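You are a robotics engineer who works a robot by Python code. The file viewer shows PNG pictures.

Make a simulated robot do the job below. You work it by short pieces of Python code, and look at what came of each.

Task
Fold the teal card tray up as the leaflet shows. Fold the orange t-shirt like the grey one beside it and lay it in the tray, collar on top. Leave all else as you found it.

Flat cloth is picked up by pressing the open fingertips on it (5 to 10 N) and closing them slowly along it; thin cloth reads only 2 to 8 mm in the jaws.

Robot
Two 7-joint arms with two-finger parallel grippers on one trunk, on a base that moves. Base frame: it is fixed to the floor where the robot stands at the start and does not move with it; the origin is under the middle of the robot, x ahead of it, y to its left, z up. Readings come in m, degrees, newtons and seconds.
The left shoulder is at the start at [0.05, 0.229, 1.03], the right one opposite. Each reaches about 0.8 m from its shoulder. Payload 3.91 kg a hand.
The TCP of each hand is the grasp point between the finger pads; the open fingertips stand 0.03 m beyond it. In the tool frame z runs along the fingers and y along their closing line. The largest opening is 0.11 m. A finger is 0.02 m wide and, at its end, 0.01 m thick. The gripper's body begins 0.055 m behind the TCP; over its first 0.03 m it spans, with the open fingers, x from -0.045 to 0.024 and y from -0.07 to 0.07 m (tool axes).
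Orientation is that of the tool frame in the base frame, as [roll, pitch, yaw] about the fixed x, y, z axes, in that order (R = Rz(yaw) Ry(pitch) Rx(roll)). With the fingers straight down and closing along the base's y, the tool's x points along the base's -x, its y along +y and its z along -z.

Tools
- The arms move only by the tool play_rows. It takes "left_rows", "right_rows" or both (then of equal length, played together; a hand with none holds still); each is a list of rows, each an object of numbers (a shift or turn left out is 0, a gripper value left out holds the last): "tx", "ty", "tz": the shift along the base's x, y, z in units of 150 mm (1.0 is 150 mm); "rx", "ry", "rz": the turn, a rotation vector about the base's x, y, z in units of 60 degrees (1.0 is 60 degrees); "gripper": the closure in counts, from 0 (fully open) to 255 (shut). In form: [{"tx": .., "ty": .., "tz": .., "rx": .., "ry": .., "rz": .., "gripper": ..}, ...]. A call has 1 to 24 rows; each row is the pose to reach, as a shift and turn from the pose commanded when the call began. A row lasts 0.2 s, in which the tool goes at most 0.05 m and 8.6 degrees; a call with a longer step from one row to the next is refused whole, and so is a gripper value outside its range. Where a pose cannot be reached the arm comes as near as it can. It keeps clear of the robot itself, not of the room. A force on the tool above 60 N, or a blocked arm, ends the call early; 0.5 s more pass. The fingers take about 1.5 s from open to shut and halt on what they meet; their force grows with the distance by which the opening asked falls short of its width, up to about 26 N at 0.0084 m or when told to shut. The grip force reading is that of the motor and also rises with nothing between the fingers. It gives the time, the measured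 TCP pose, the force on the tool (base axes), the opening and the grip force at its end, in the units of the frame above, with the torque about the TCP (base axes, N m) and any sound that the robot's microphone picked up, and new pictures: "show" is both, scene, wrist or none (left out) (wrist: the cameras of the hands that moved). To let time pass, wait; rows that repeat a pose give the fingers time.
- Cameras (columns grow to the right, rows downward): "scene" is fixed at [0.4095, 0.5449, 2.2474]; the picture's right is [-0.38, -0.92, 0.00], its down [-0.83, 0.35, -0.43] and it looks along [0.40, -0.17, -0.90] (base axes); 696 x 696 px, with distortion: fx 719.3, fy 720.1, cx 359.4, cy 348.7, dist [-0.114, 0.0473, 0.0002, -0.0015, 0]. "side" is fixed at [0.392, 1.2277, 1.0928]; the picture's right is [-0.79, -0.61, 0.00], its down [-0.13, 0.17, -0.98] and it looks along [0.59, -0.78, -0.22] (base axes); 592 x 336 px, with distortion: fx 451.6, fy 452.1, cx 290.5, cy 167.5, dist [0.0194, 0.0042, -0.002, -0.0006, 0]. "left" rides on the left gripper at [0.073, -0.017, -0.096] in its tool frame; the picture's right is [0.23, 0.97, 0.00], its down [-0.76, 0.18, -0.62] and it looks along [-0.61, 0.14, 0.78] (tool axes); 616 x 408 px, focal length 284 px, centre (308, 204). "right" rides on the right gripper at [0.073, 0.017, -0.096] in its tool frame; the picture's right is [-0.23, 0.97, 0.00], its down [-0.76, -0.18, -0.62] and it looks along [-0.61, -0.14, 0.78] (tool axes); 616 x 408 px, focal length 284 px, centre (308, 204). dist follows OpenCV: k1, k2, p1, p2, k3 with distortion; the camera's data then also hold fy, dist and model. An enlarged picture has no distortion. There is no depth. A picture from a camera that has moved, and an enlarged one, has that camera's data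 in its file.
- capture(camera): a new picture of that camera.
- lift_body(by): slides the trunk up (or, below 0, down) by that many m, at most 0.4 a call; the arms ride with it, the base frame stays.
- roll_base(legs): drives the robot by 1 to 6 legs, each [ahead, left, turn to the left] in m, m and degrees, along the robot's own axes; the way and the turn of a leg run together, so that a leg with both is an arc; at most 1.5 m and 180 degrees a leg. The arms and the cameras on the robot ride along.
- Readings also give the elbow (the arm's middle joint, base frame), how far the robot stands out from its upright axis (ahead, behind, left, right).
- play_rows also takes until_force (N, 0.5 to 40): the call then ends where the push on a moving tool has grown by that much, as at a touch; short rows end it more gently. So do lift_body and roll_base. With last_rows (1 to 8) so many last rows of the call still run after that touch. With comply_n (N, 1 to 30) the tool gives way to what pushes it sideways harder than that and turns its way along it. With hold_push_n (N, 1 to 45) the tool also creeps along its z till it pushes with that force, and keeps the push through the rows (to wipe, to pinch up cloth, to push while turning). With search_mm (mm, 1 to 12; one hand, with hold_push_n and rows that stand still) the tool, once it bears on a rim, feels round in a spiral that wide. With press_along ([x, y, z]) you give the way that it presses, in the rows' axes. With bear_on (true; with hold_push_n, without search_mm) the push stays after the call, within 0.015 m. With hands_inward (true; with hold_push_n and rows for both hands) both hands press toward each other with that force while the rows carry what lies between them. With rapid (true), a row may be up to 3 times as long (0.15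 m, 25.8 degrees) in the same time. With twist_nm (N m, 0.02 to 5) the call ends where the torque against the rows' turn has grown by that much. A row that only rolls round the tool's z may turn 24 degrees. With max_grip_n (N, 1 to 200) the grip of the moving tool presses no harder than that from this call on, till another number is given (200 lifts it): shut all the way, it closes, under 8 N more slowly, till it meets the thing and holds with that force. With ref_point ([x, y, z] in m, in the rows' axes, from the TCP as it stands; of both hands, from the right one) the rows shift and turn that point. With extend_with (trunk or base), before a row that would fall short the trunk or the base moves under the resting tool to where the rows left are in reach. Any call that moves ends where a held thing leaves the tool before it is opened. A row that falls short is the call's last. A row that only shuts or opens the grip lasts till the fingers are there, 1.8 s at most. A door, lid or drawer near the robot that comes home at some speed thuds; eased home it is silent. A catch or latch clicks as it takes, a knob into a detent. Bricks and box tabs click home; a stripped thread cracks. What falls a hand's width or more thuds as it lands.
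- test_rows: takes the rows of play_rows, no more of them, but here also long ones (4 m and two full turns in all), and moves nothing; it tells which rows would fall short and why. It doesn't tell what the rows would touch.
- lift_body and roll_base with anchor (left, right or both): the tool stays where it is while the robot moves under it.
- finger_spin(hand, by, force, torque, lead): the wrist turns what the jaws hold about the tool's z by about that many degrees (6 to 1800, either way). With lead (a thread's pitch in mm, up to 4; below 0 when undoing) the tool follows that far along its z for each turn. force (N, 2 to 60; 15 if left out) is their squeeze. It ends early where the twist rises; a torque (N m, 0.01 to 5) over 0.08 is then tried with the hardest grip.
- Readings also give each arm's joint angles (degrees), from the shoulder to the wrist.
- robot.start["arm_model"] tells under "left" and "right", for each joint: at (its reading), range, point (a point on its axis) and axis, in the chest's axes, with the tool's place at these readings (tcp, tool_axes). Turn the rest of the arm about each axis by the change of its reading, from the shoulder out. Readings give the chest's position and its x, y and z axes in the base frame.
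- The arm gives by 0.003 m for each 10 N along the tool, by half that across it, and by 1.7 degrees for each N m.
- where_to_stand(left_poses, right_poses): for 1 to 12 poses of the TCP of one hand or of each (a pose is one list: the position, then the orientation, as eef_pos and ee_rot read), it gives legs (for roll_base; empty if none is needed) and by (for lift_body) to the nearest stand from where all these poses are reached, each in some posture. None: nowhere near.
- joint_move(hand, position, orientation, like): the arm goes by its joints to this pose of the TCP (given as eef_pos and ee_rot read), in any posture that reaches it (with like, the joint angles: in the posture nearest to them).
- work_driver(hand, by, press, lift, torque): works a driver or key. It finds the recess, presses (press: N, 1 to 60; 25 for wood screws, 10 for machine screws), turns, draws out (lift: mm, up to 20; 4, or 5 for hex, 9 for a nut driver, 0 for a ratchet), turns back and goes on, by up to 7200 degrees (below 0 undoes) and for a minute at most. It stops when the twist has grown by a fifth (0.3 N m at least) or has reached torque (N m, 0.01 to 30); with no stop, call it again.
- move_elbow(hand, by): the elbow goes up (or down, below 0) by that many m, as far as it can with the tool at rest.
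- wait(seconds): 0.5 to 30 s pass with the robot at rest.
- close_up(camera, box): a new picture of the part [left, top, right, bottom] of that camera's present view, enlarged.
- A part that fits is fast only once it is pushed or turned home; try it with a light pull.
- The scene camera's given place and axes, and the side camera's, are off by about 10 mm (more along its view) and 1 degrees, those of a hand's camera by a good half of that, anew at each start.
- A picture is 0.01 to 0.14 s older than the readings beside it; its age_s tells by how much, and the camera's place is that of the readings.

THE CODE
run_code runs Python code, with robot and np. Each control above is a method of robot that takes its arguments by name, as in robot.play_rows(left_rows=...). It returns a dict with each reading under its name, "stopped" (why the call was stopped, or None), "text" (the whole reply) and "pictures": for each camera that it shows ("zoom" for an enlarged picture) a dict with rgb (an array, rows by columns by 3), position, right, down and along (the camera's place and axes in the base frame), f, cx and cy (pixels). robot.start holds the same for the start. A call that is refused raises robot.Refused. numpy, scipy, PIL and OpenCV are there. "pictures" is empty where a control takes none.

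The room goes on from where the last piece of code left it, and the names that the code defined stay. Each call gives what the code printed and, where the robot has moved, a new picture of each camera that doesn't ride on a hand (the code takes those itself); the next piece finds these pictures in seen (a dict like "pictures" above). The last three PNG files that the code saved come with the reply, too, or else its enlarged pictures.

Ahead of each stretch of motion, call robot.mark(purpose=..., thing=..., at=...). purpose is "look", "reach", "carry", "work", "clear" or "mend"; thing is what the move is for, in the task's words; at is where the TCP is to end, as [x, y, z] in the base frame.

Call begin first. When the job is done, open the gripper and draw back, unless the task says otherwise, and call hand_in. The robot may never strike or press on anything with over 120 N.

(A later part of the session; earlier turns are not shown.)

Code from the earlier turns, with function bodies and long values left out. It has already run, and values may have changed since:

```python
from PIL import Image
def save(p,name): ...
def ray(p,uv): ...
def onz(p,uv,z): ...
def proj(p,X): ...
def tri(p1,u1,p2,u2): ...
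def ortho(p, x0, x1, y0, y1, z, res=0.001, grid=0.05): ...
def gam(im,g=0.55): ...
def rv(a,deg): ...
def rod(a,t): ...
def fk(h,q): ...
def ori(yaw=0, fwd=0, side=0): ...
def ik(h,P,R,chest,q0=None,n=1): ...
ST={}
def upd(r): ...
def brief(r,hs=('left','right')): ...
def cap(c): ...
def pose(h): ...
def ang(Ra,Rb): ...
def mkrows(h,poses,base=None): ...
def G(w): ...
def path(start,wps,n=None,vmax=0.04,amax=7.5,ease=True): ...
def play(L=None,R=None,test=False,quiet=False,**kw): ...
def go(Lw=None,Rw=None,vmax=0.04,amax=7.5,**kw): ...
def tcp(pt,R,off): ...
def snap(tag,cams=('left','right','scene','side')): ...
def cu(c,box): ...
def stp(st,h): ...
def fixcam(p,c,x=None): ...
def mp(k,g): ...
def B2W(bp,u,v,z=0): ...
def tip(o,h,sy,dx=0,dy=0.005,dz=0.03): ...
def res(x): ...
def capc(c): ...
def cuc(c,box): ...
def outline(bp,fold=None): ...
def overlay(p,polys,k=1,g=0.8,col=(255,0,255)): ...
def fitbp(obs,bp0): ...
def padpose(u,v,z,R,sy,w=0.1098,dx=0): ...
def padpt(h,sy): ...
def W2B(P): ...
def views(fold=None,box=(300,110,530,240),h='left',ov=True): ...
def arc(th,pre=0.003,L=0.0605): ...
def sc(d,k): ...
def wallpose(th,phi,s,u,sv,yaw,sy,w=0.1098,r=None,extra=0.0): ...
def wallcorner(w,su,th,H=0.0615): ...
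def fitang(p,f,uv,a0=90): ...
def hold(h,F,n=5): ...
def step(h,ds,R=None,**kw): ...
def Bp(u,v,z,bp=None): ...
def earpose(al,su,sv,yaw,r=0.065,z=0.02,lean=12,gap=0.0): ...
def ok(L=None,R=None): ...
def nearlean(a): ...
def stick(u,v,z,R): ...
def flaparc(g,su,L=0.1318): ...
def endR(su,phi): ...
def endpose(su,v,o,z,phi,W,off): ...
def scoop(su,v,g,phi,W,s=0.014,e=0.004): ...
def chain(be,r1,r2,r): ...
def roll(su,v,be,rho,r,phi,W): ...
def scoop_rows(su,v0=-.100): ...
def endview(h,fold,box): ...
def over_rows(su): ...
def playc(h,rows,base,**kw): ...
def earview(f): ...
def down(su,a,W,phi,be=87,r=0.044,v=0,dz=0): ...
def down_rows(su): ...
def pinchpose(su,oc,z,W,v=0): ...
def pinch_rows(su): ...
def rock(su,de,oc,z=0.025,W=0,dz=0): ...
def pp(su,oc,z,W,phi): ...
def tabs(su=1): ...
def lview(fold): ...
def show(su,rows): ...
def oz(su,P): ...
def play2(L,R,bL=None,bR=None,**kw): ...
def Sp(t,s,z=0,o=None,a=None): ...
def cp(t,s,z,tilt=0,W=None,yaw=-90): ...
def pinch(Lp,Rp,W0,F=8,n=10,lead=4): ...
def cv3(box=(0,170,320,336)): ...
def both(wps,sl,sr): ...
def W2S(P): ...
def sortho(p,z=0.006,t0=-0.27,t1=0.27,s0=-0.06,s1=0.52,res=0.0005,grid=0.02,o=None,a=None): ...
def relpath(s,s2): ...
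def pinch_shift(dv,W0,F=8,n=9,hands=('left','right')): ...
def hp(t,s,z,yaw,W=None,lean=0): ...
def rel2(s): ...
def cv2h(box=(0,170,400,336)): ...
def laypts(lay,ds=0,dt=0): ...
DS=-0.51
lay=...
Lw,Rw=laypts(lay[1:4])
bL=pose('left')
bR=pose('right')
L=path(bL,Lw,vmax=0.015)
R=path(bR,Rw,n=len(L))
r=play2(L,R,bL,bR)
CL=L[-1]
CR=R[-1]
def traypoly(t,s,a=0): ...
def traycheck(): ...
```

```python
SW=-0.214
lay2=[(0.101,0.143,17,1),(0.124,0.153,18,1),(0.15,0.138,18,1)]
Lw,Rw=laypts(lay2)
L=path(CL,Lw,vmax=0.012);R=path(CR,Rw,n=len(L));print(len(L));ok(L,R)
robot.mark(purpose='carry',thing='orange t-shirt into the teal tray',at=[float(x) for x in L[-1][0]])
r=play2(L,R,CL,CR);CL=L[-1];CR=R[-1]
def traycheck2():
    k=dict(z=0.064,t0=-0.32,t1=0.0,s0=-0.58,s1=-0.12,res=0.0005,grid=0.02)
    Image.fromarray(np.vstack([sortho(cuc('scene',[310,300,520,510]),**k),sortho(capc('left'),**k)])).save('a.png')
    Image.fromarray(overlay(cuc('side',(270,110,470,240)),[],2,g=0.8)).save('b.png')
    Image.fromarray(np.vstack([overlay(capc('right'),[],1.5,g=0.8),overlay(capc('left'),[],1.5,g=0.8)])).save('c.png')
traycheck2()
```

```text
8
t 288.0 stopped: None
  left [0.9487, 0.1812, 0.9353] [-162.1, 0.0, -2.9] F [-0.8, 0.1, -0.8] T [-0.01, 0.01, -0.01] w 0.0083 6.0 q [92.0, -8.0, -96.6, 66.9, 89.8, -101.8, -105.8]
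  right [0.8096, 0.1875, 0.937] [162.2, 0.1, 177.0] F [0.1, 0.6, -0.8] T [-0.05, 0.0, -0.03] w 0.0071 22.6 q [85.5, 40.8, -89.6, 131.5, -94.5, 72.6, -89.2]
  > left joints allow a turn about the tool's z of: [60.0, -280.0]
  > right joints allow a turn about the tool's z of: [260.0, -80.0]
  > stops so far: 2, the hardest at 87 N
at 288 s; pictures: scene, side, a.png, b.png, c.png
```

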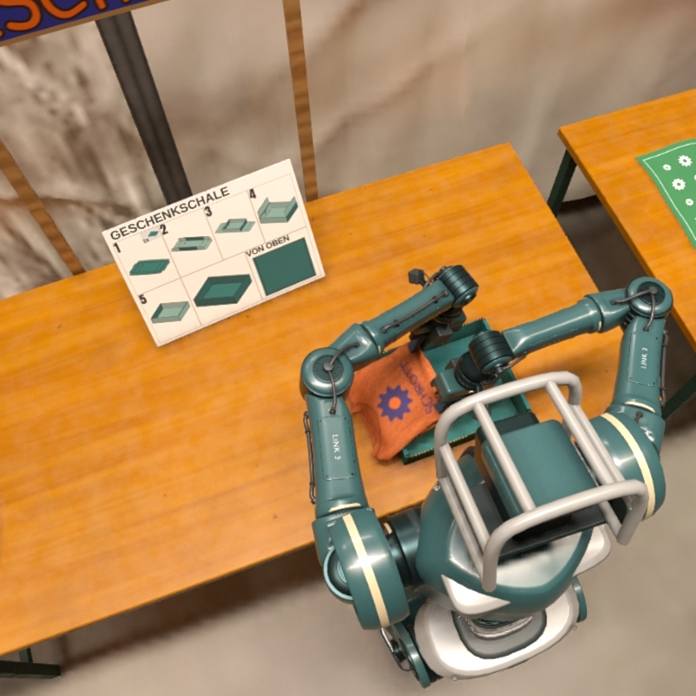

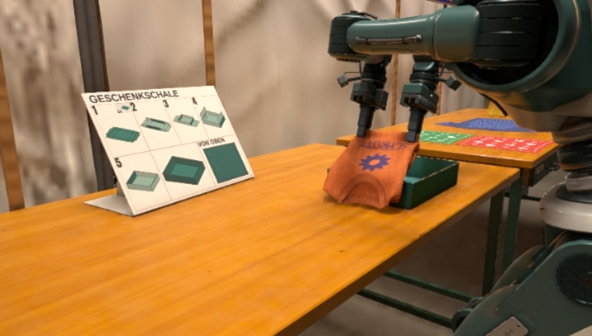

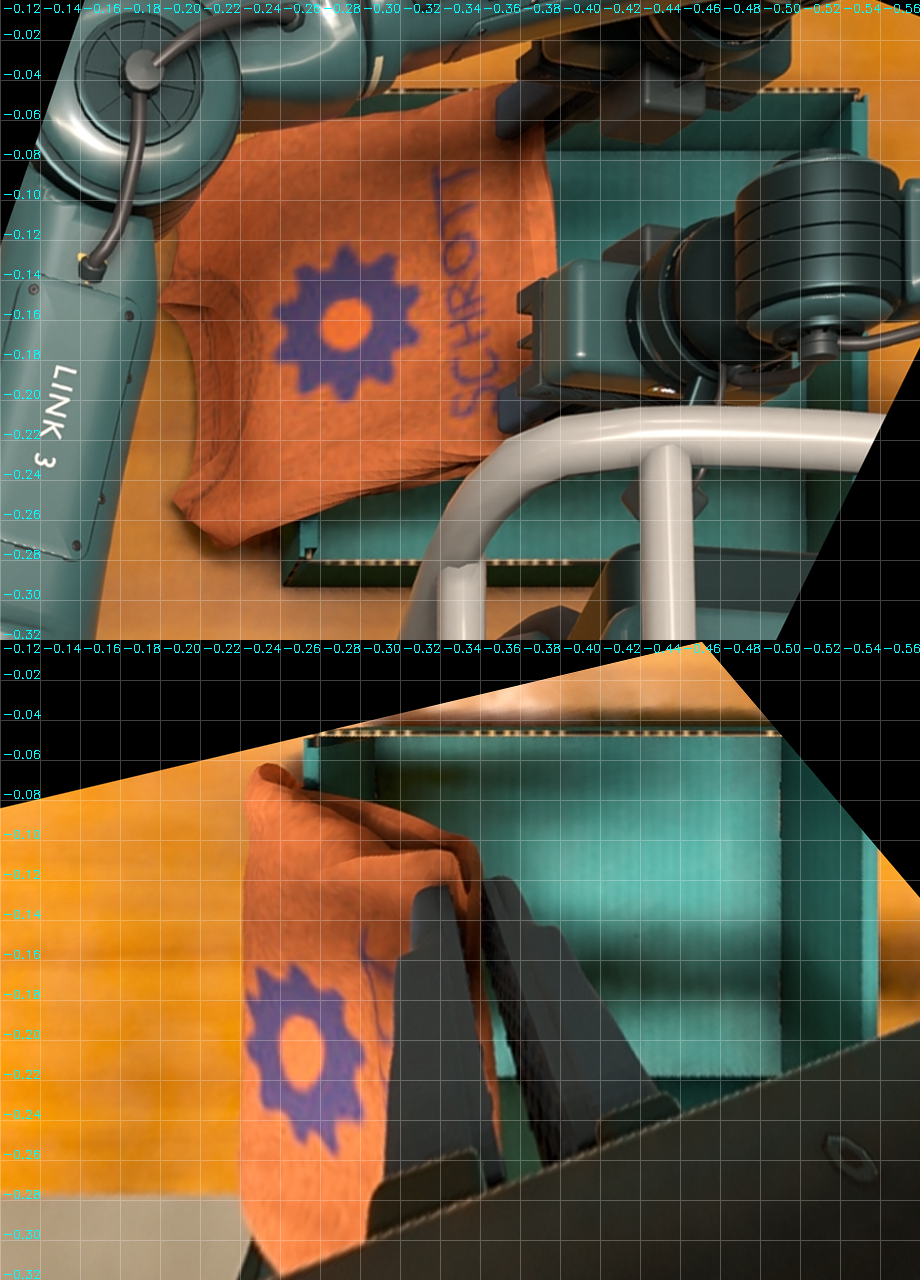

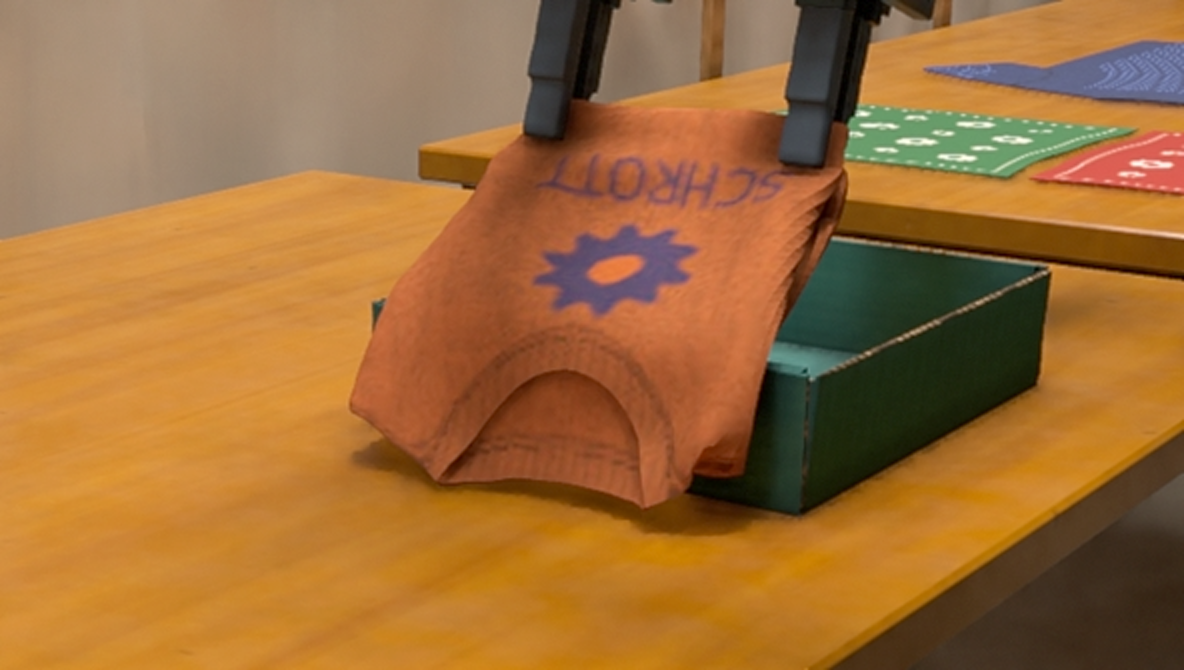

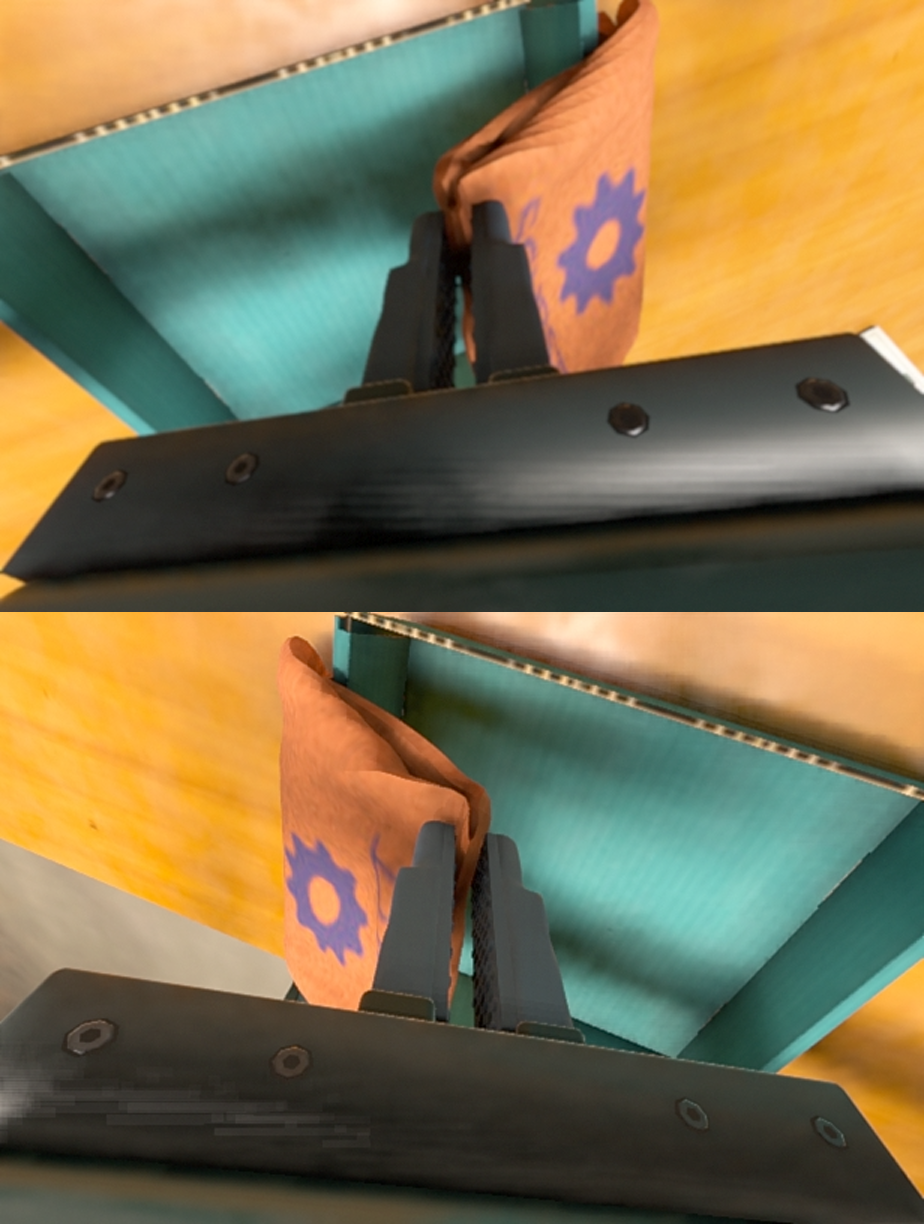

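```python
SW=-0.278
def arc(th,r,le): return (-0.009+r*np.cos(np.radians(th)),0.066+r*np.sin(np.radians(th)),le,1)
up=[arc(52,0.121,15),arc(66,0.128,12),arc(72,0.14,10),arc(72,0.149,10)]
robot.mark(purpose='mend',thing='orange t-shirt into the teal tray, which slid along with it',at=[float(x) for x in laypts(up)[0][-1][0]])
r=upd(robot.roll_base(legs=[[0.0,-0.11,0.0]],anchor='both'));brief(r);print(ST['robot x, y, heading'])
print(W2S(pose('left')[0]),W2S(CL[0]),W2S(pose('right')[0]),W2S(CR[0]))
Lw,Rw=laypts(up);bL=pose('left');bR=pose('right')
L=path(bL,Lw,vmax=0.013);R=path(bR,Rw,n=len(L));print(len(L));ok(L,R)
r=play2(L,R,bL,bR);CL=L[-1];CR=R[-1]
def traycheck2():
    k=dict(z=0.064,t0=-0.32,t1=0.0,s0=-0.64,s1=-0.18,res=0.0005,grid=0.02)
    Image.fromarray(np.vstack([sortho(capc('right'),**k),sortho(capc('left'),**k)])).save('a.png')
    Image.fromarray(overlay(cuc('side',(290,105,490,235)),[],2,g=0.8)).save('b.png')
    Image.fromarray(np.vstack([overlay(capc('right'),[],1.5,g=0.8),overlay(capc('left'),[],1.5,g=0.8)])).save('c.png')
traycheck2()
```

```text
t 291.1 stopped: None
  left [0.9491, 0.1805, 0.9354] [-162.1, 0.0, -2.9] F [0.4, 0.3, -0.2] T [-0.02, -0.01, 0.01] w 0.0083 5.6 q [93.5, 12.4, -98.3, 87.9, 89.2, -99.9, -105.2]
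  right [0.81, 0.1859, 0.9365] [161.8, 0.2, 177.1] F [0.4, -0.1, -1.2] T [-0.02, -0.01, -0.01] w 0.0071 22.5 q [85.5, 18.2, -90.0, 119.0, -98.1, 73.1, -78.6]
  > stops so far: 2, the hardest at 87 N
[0.4947, 0.1498, -3.0]
[-0.0916 -0.3741  0.1659] [-0.091  -0.3733  0.1665] [-0.2308 -0.3758  0.167 ] [-0.231  -0.3733  0.1665]
9
t 294.2 stopped: None
  left [0.9523, 0.2346, 1.0074] [-169.9, 0.2, -3.0] F [0.2, -0.1, -0.2] T [0.02, -0.03, 0.01] w 0.0083 6.4 q [98.5, 26.2, -90.7, 96.3, 94.6, -101.7, -110.4]
  right [0.8125, 0.2421, 1.0066] [169.9, 0.0, 177.2] F [0.2, 0.1, 0.0] T [-0.01, 0.0, 0.0] w 0.0071 22.7 q [94.9, 2.6, -83.9, 104.6, -85.8, 85.0, -77.4]
  > left joints allow a turn about the tool's z of: [60.0, -280.0]
  > right joints allow a turn about the tool's z of: [250.0, -90.0]
  > stops so far: 2, the hardest at 87 N
at 295 s; pictures: scene, side, a.png, b.png, c.png
```

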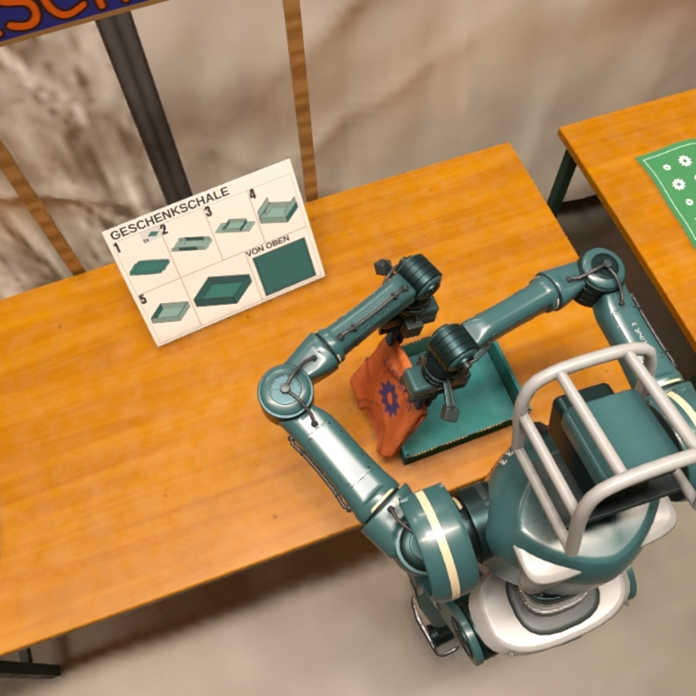

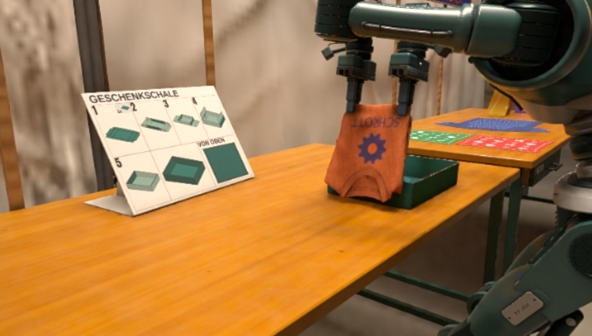

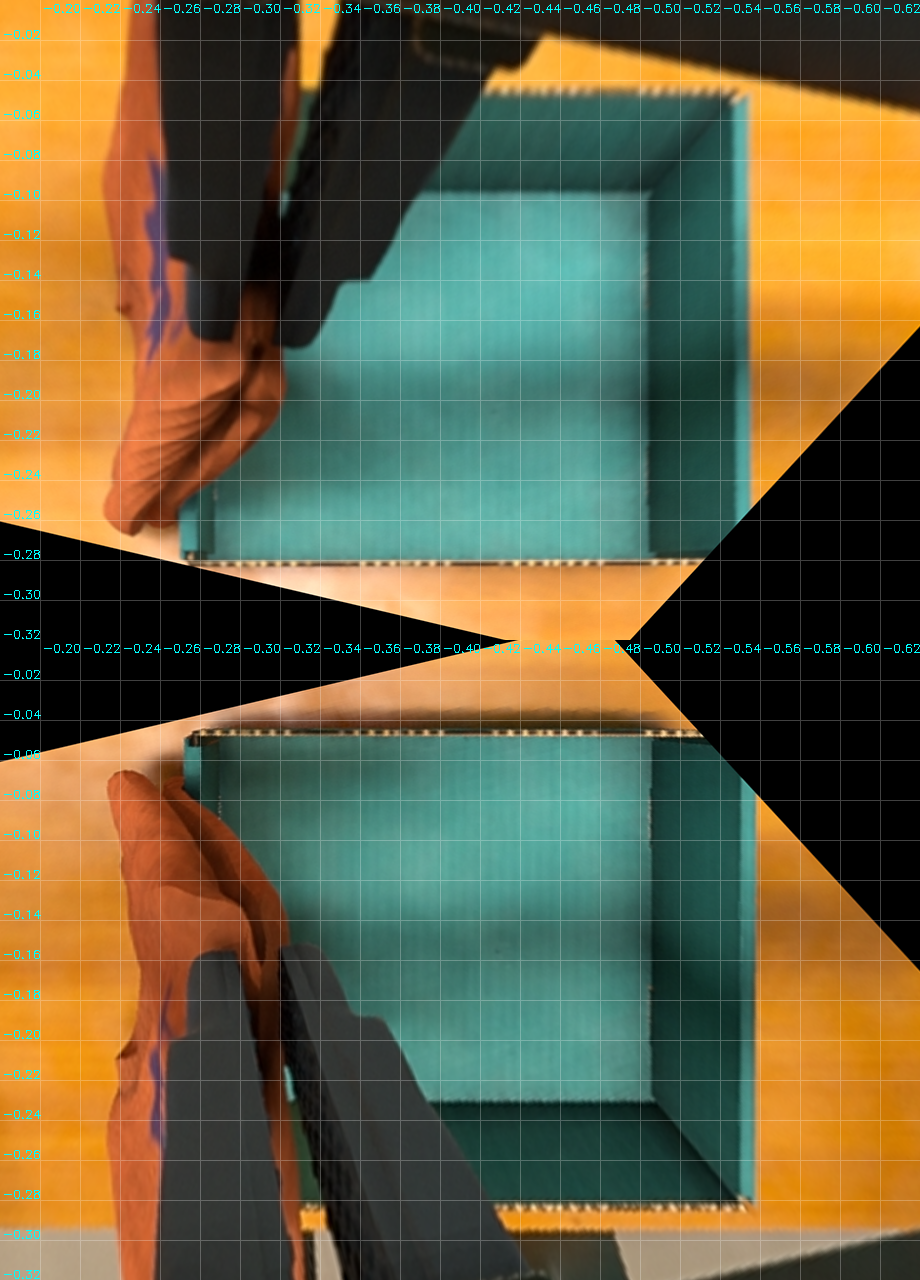

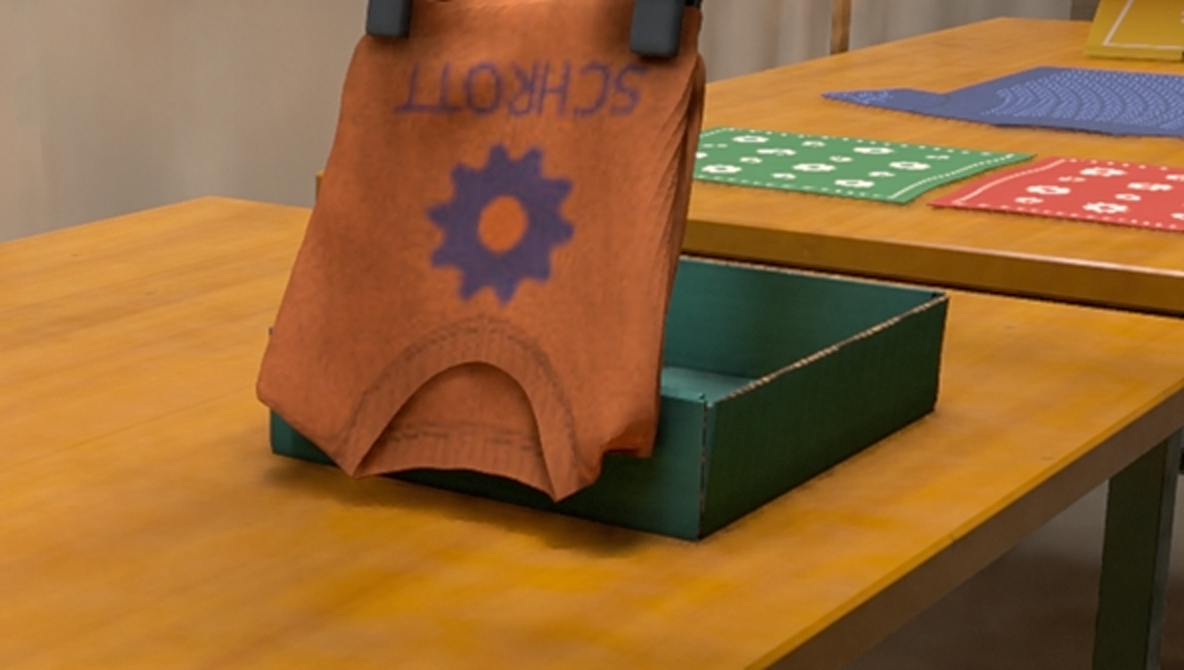

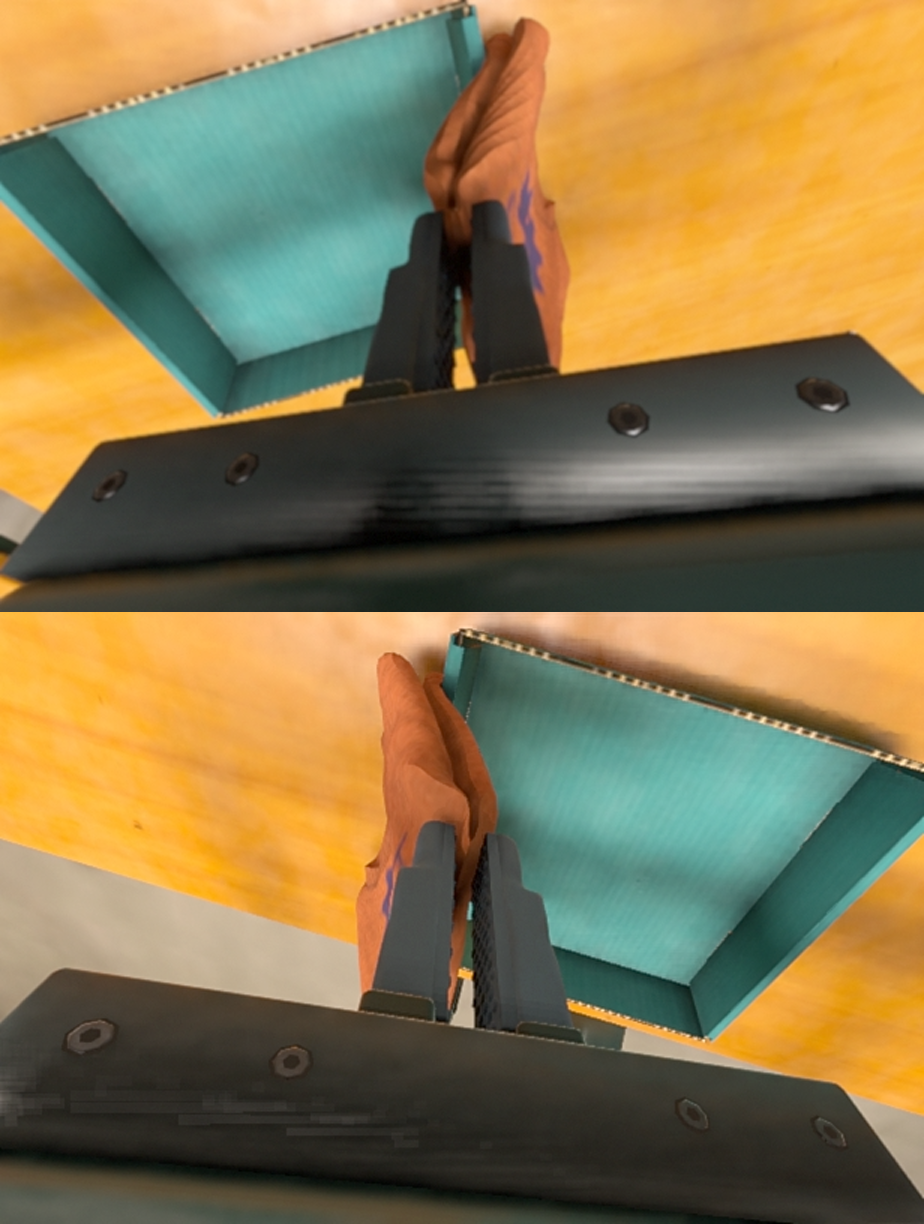

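```python
SW=-0.2795
dn=[arc(67,0.158,13),arc(55,0.157,18),arc(42,0.155,22),arc(30,0.155,24),arc(22,0.160,24)]
print(np.round(dn,3))
Lw,Rw=laypts(dn)
L=path(CL,Lw,vmax=0.013);R=path(CR,Rw,n=len(L));print(len(L));ok(L,R)
robot.mark(purpose='carry',thing='orange t-shirt into the teal tray',at=[float(x) for x in L[-1][0]])
r=play2(L,R,CL,CR);CL=L[-1];CR=R[-1]
traycheck2()
```

```text
[[ 0.053  0.211 13.     1.   ]
 [ 0.081  0.195 18.     1.   ]
 [ 0.106  0.17  22.     1.   ]
 [ 0.125  0.144 24.     1.   ]
 [ 0.139  0.126 24.     1.   ]]
14
t 297.9 stopped: None
  left [0.947, 0.1243, 0.9235] [-156.1, -0.2, -2.8] F [-1.2, -1.1, 0.1] T [0.0, 0.03, 0.01] w 0.0081 5.4 q [94.2, -2.3, -103.7, 74.1, 91.7, -100.9, -104.8]
  right [0.8064, 0.132, 0.9227] [156.1, -0.1, 177.0] F [0.1, 0.1, -0.5] T [-0.05, 0.0, 0.01] w 0.0071 22.7 q [79.1, 33.2, -88.4, 127.7, -101.7, 68.3, -85.5]
  > left joints allow a turn about the tool's z of: [60.0, -280.0]
  > right joints allow a turn about the tool's z of: [270.0, -90.0]
  > stops so far: 2, the hardest at 87 N
at 298 s; pictures: scene, side, a.png, b.png, c.png
```

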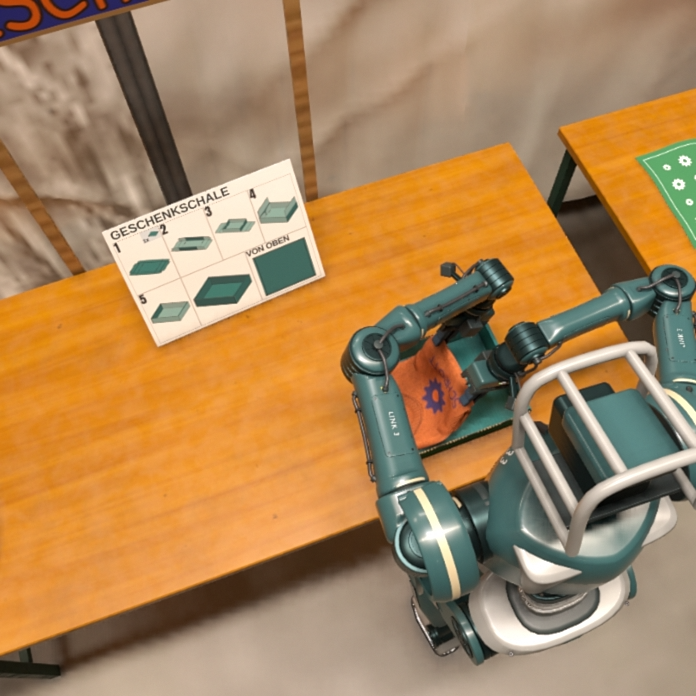

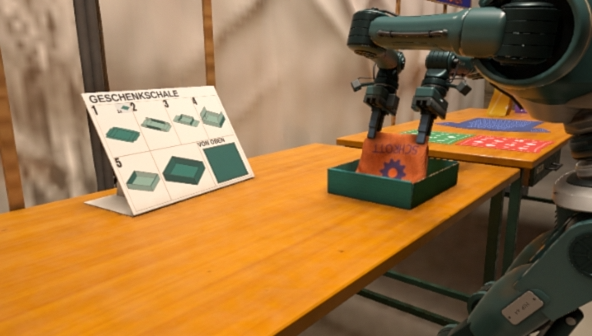

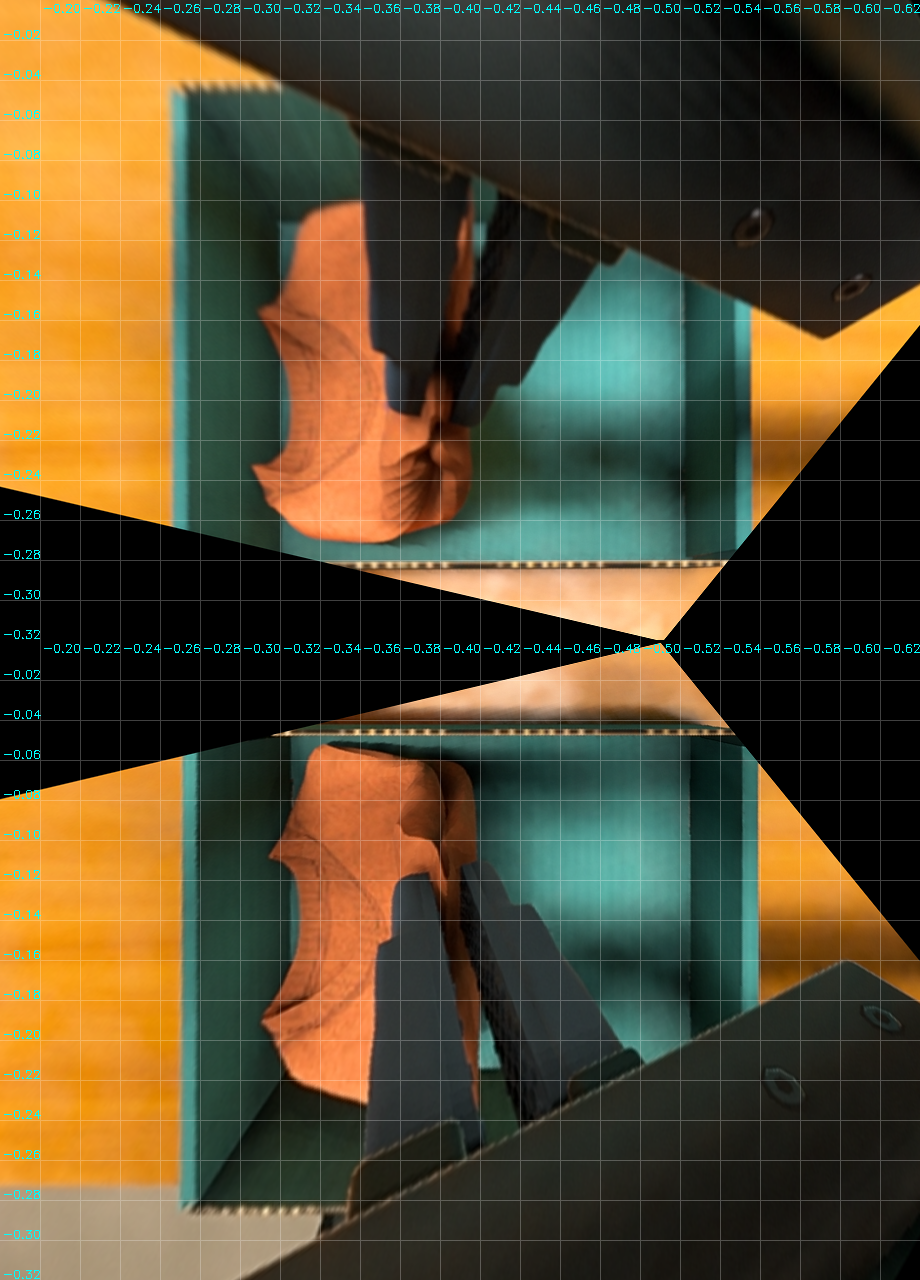

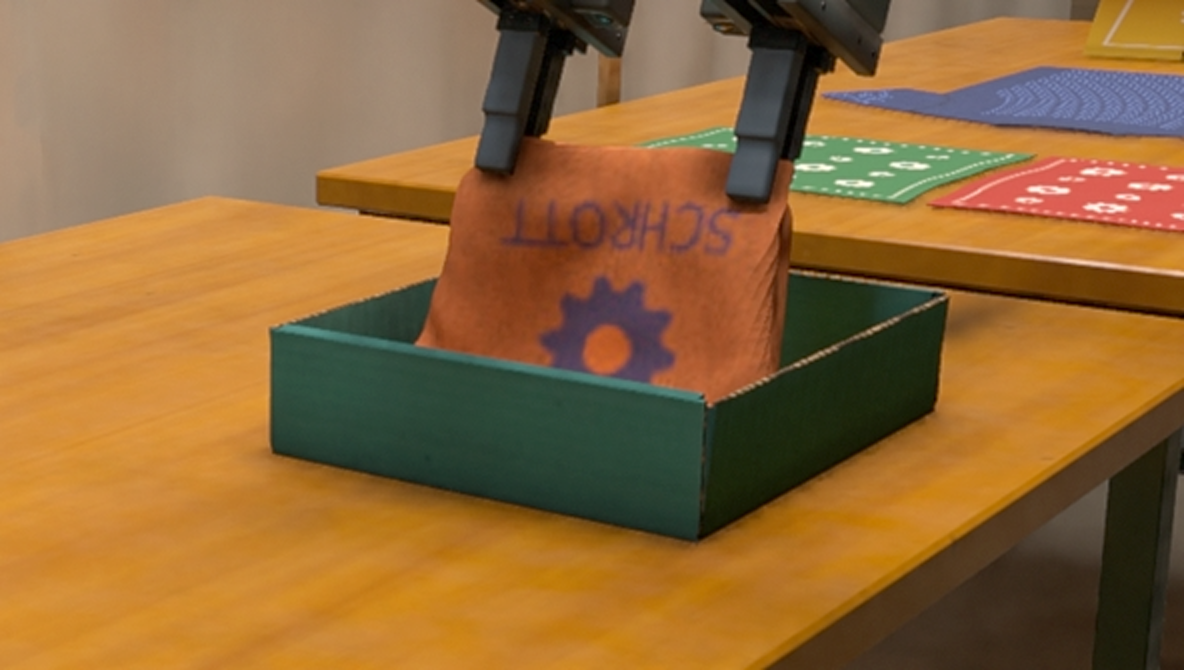

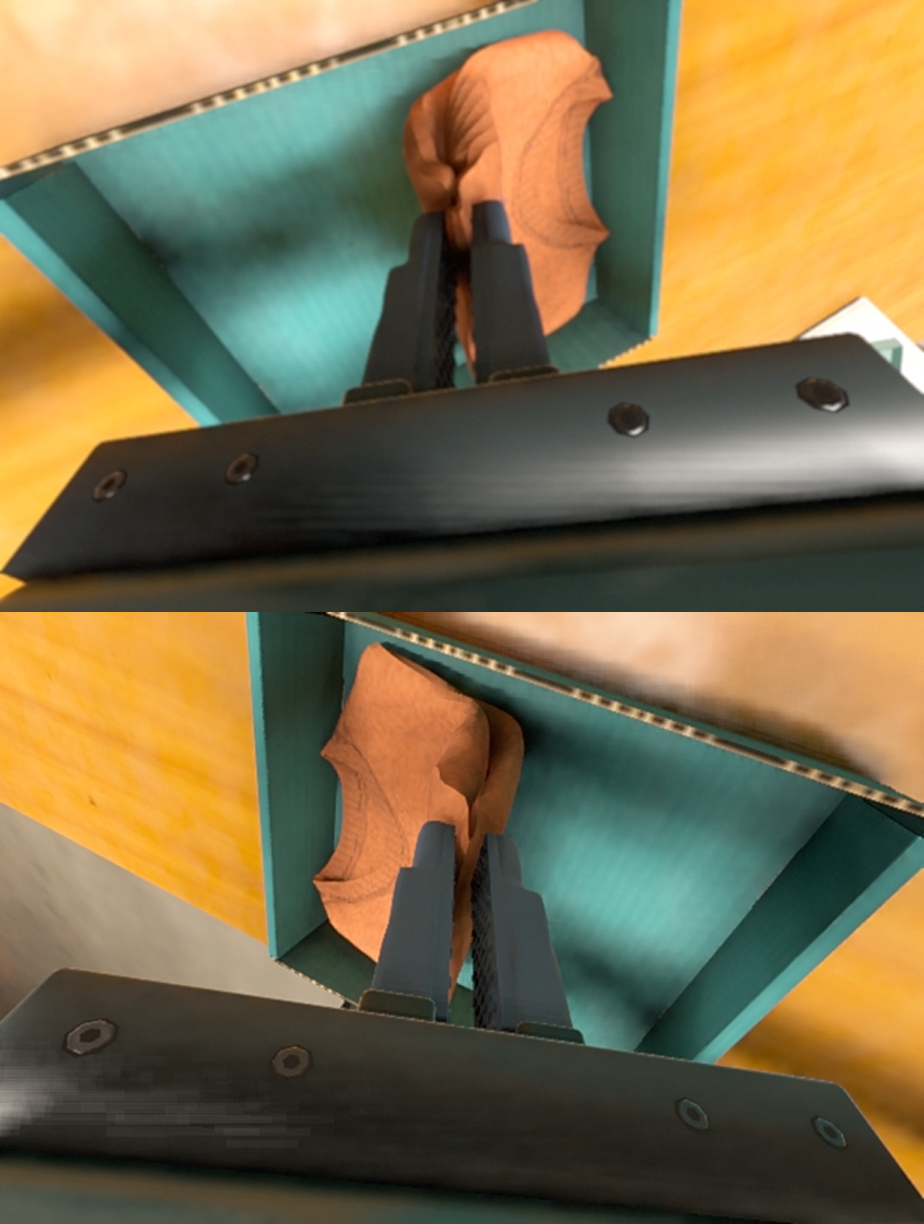

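```python
fin=[(0.176,0.089,22,1),(0.205,0.054,18,1),(0.224,0.025,14,1)]
Lw,Rw=laypts(fin)
L=path(CL,Lw,vmax=0.013);R=path(CR,Rw,n=len(L));print(len(L));ok(L,R)
robot.mark(purpose='carry',thing='orange t-shirt into the teal tray',at=[float(x) for x in L[-1][0]])
r=play2(L,R,CL,CR);CL=L[-1];CR=R[-1]
Image.fromarray(overlay(capc('right'),[],2,g=0.8)).save('a.png')
Image.fromarray(overlay(capc('left'),[],2,g=0.8)).save('b.png')
Image.fromarray(overlay(cuc('scene',[360,300,540,480]),[],1.5,g=0.8)).save('c.png')
```

```text
12
t 301.2 stopped: None
  left [0.9424, 0.0447, 0.8236] [-165.8, 0.0, -2.8] F [-0.2, -0.2, 0.3] T [0.02, 0.01, 0.0] w 0.0083 5.5 q [82.0, -13.8, -106.2, 56.9, 86.7, -87.2, -107.6]
  right [0.8024, 0.0511, 0.8236] [166.1, 0.2, 177.0] F [0.3, -0.1, -0.2] T [0.01, 0.0, 0.02] w 0.0071 21.9 q [71.5, 42.5, -98.3, 126.6, -113.0, 68.0, -93.3]
  > left joints allow a turn about the tool's z of: [60.0, -280.0]
  > right joints allow a turn about the tool's z of: [300.0, -100.0]
  > stops so far: 2, the hardest at 87 N
at 302 s; pictures: scene, side, a.png, b.png, c.png
```

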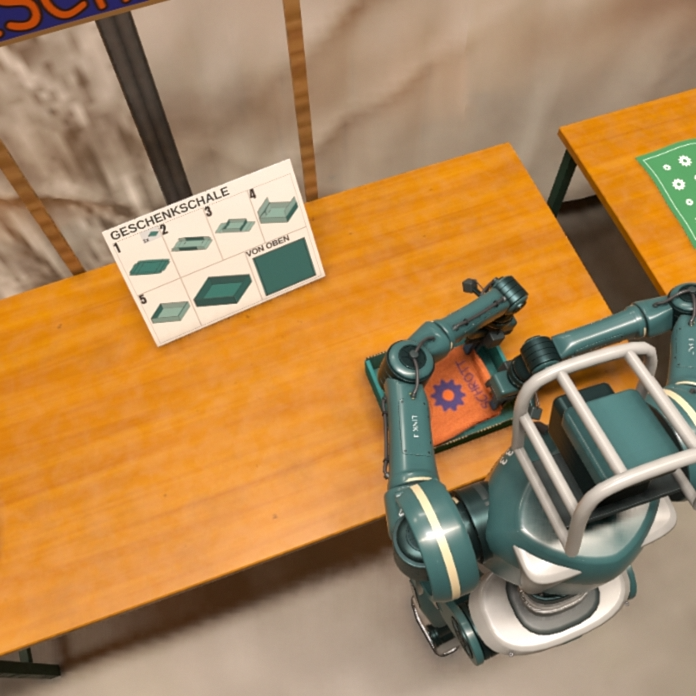

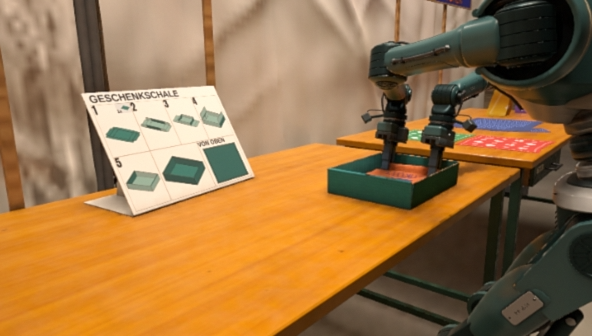

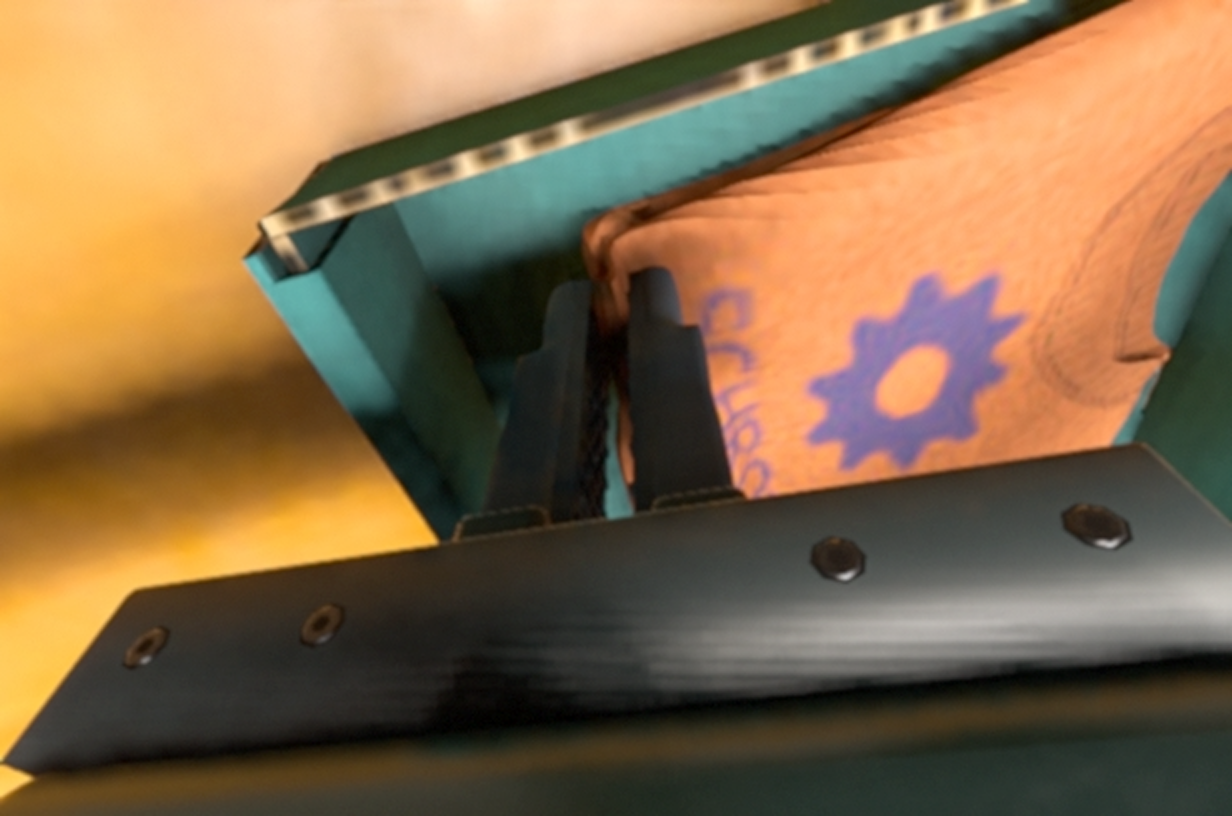

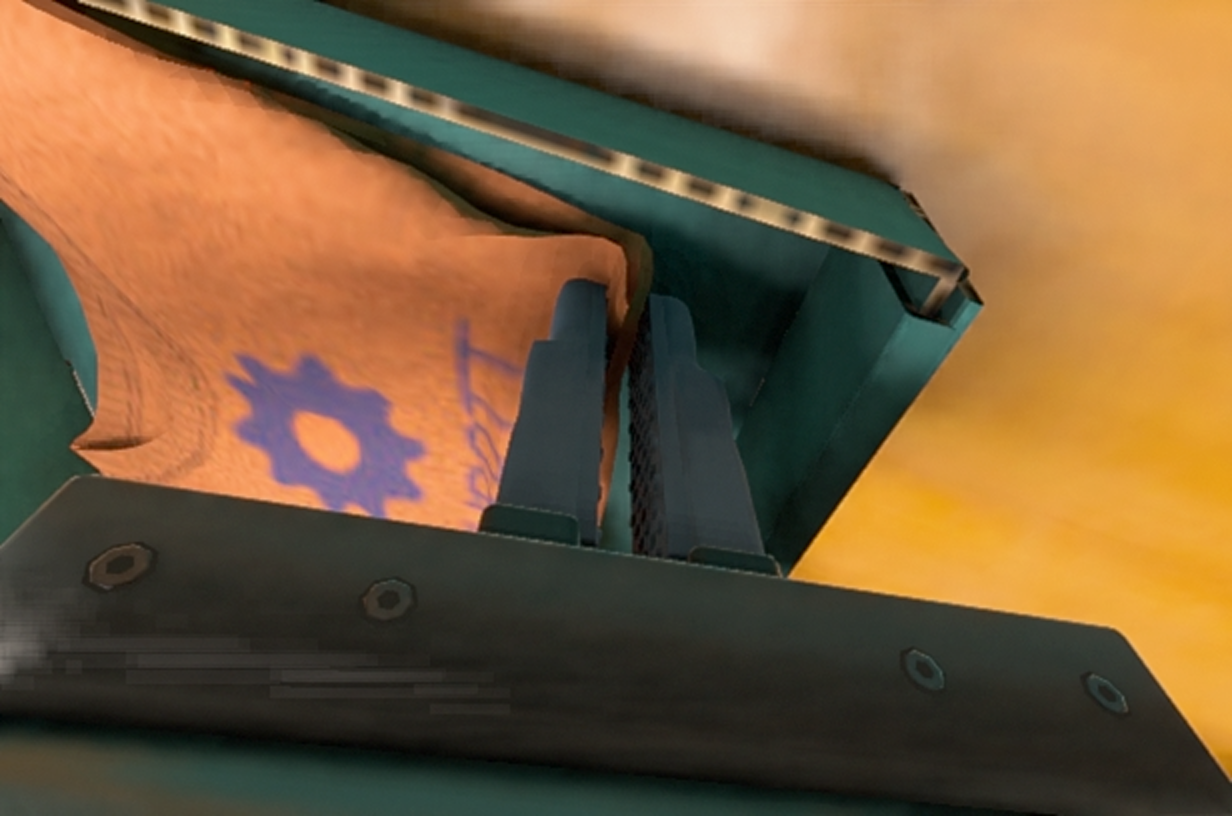

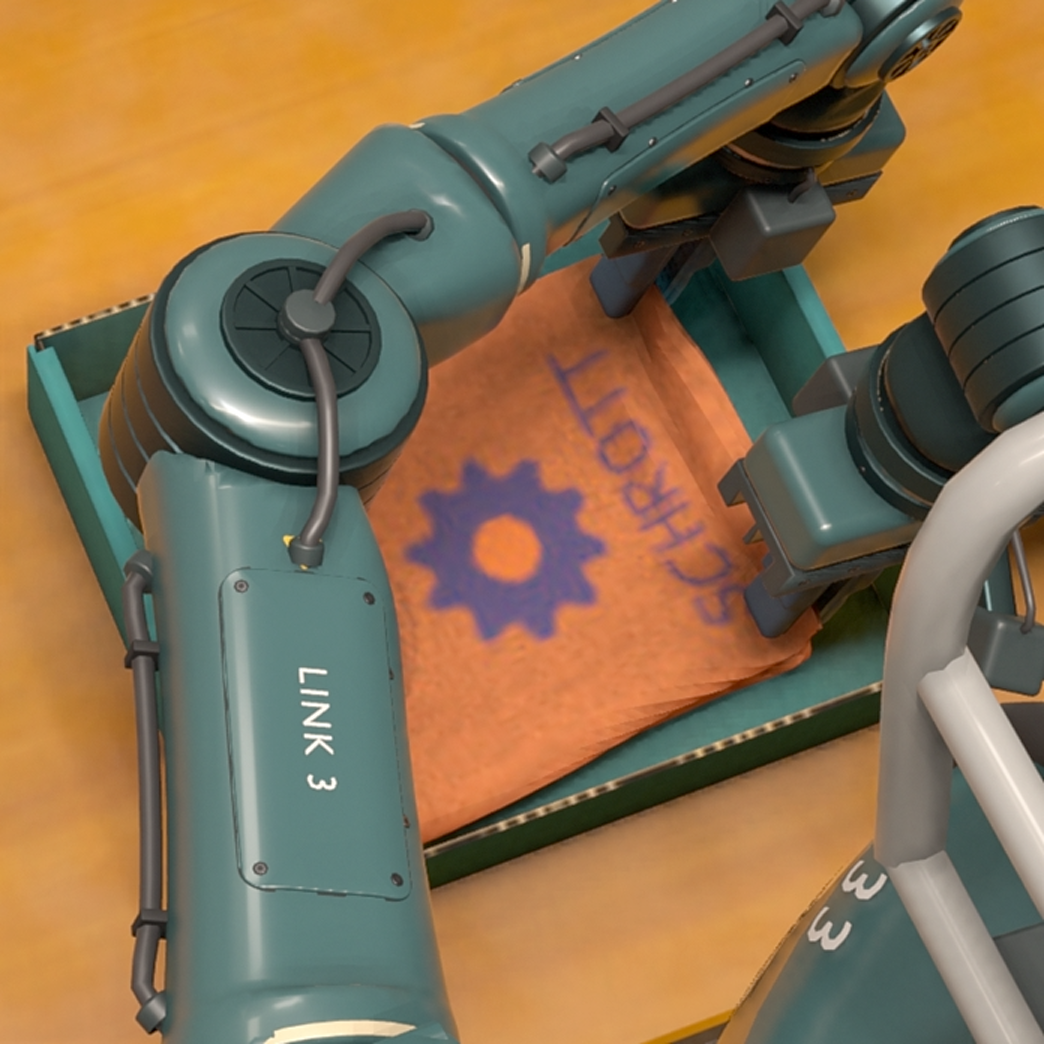

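```python
def withW(ps,Ws): return [(p[0],p[1],G(w)) for p,w in zip(ps,Ws)]
rl=[(0.224,0.024,13,1),(0.223,0.025,11,1),(0.223,0.026,9,1),(0.223,0.028,8,1),(0.225,0.04,7,1),(0.227,0.058,6,1),(0.228,0.08,4,1),(0.226,0.105,2,1),(0.222,0.125,0,1)]
Ws=[0.016,0.022,0.028,0.028,0.028,0.028,0.034,0.05,0.06]
Lw,Rw=laypts(rl);L=withW(Lw,Ws);R=withW(Rw,Ws);ok(L,R)
robot.mark(purpose='clear',thing='orange t-shirt in the teal tray',at=[float(x) for x in L[-1][0]])
r=play2(L,R,CL,CR);CL=L[-1];CR=R[-1]
Image.fromarray(overlay(capc('right'),[],2,g=0.8)).save('a.png')
Image.fromarray(overlay(capc('left'),[],2,g=0.8)).save('b.png')
Image.fromarray(overlay(cuc('scene',[360,300,540,480]),[],1.5,g=0.8)).save('c.png')
```

```text
t 305.1 stopped: None
  left [0.9435, 0.0527, 0.9244] [-179.9, -0.1, -3.0] F [-0.8, 0.1, 0.9] T [0.0, 0.02, -0.01] w 0.0601 0.0 q [89.9, 0.0, -94.8, 75.8, 91.0, -85.3, -104.3]
  right [0.8017, 0.0605, 0.9239] [179.8, 0.0, 177.1] F [0.4, -0.4, -1.8] T [0.01, -0.01, 0.04] w 0.0595 0.1 q [86.1, 32.0, -92.1, 127.4, -95.1, 88.5, -84.4]
  > left joints allow a turn about the tool's z of: [60.0, -280.0]
  > right joints allow a turn about the tool's z of: [260.0, -80.0]
  > stops so far: 2, the hardest at 87 N
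at 305 s; pictures: scene, side, a.png, b.png, c.png
```

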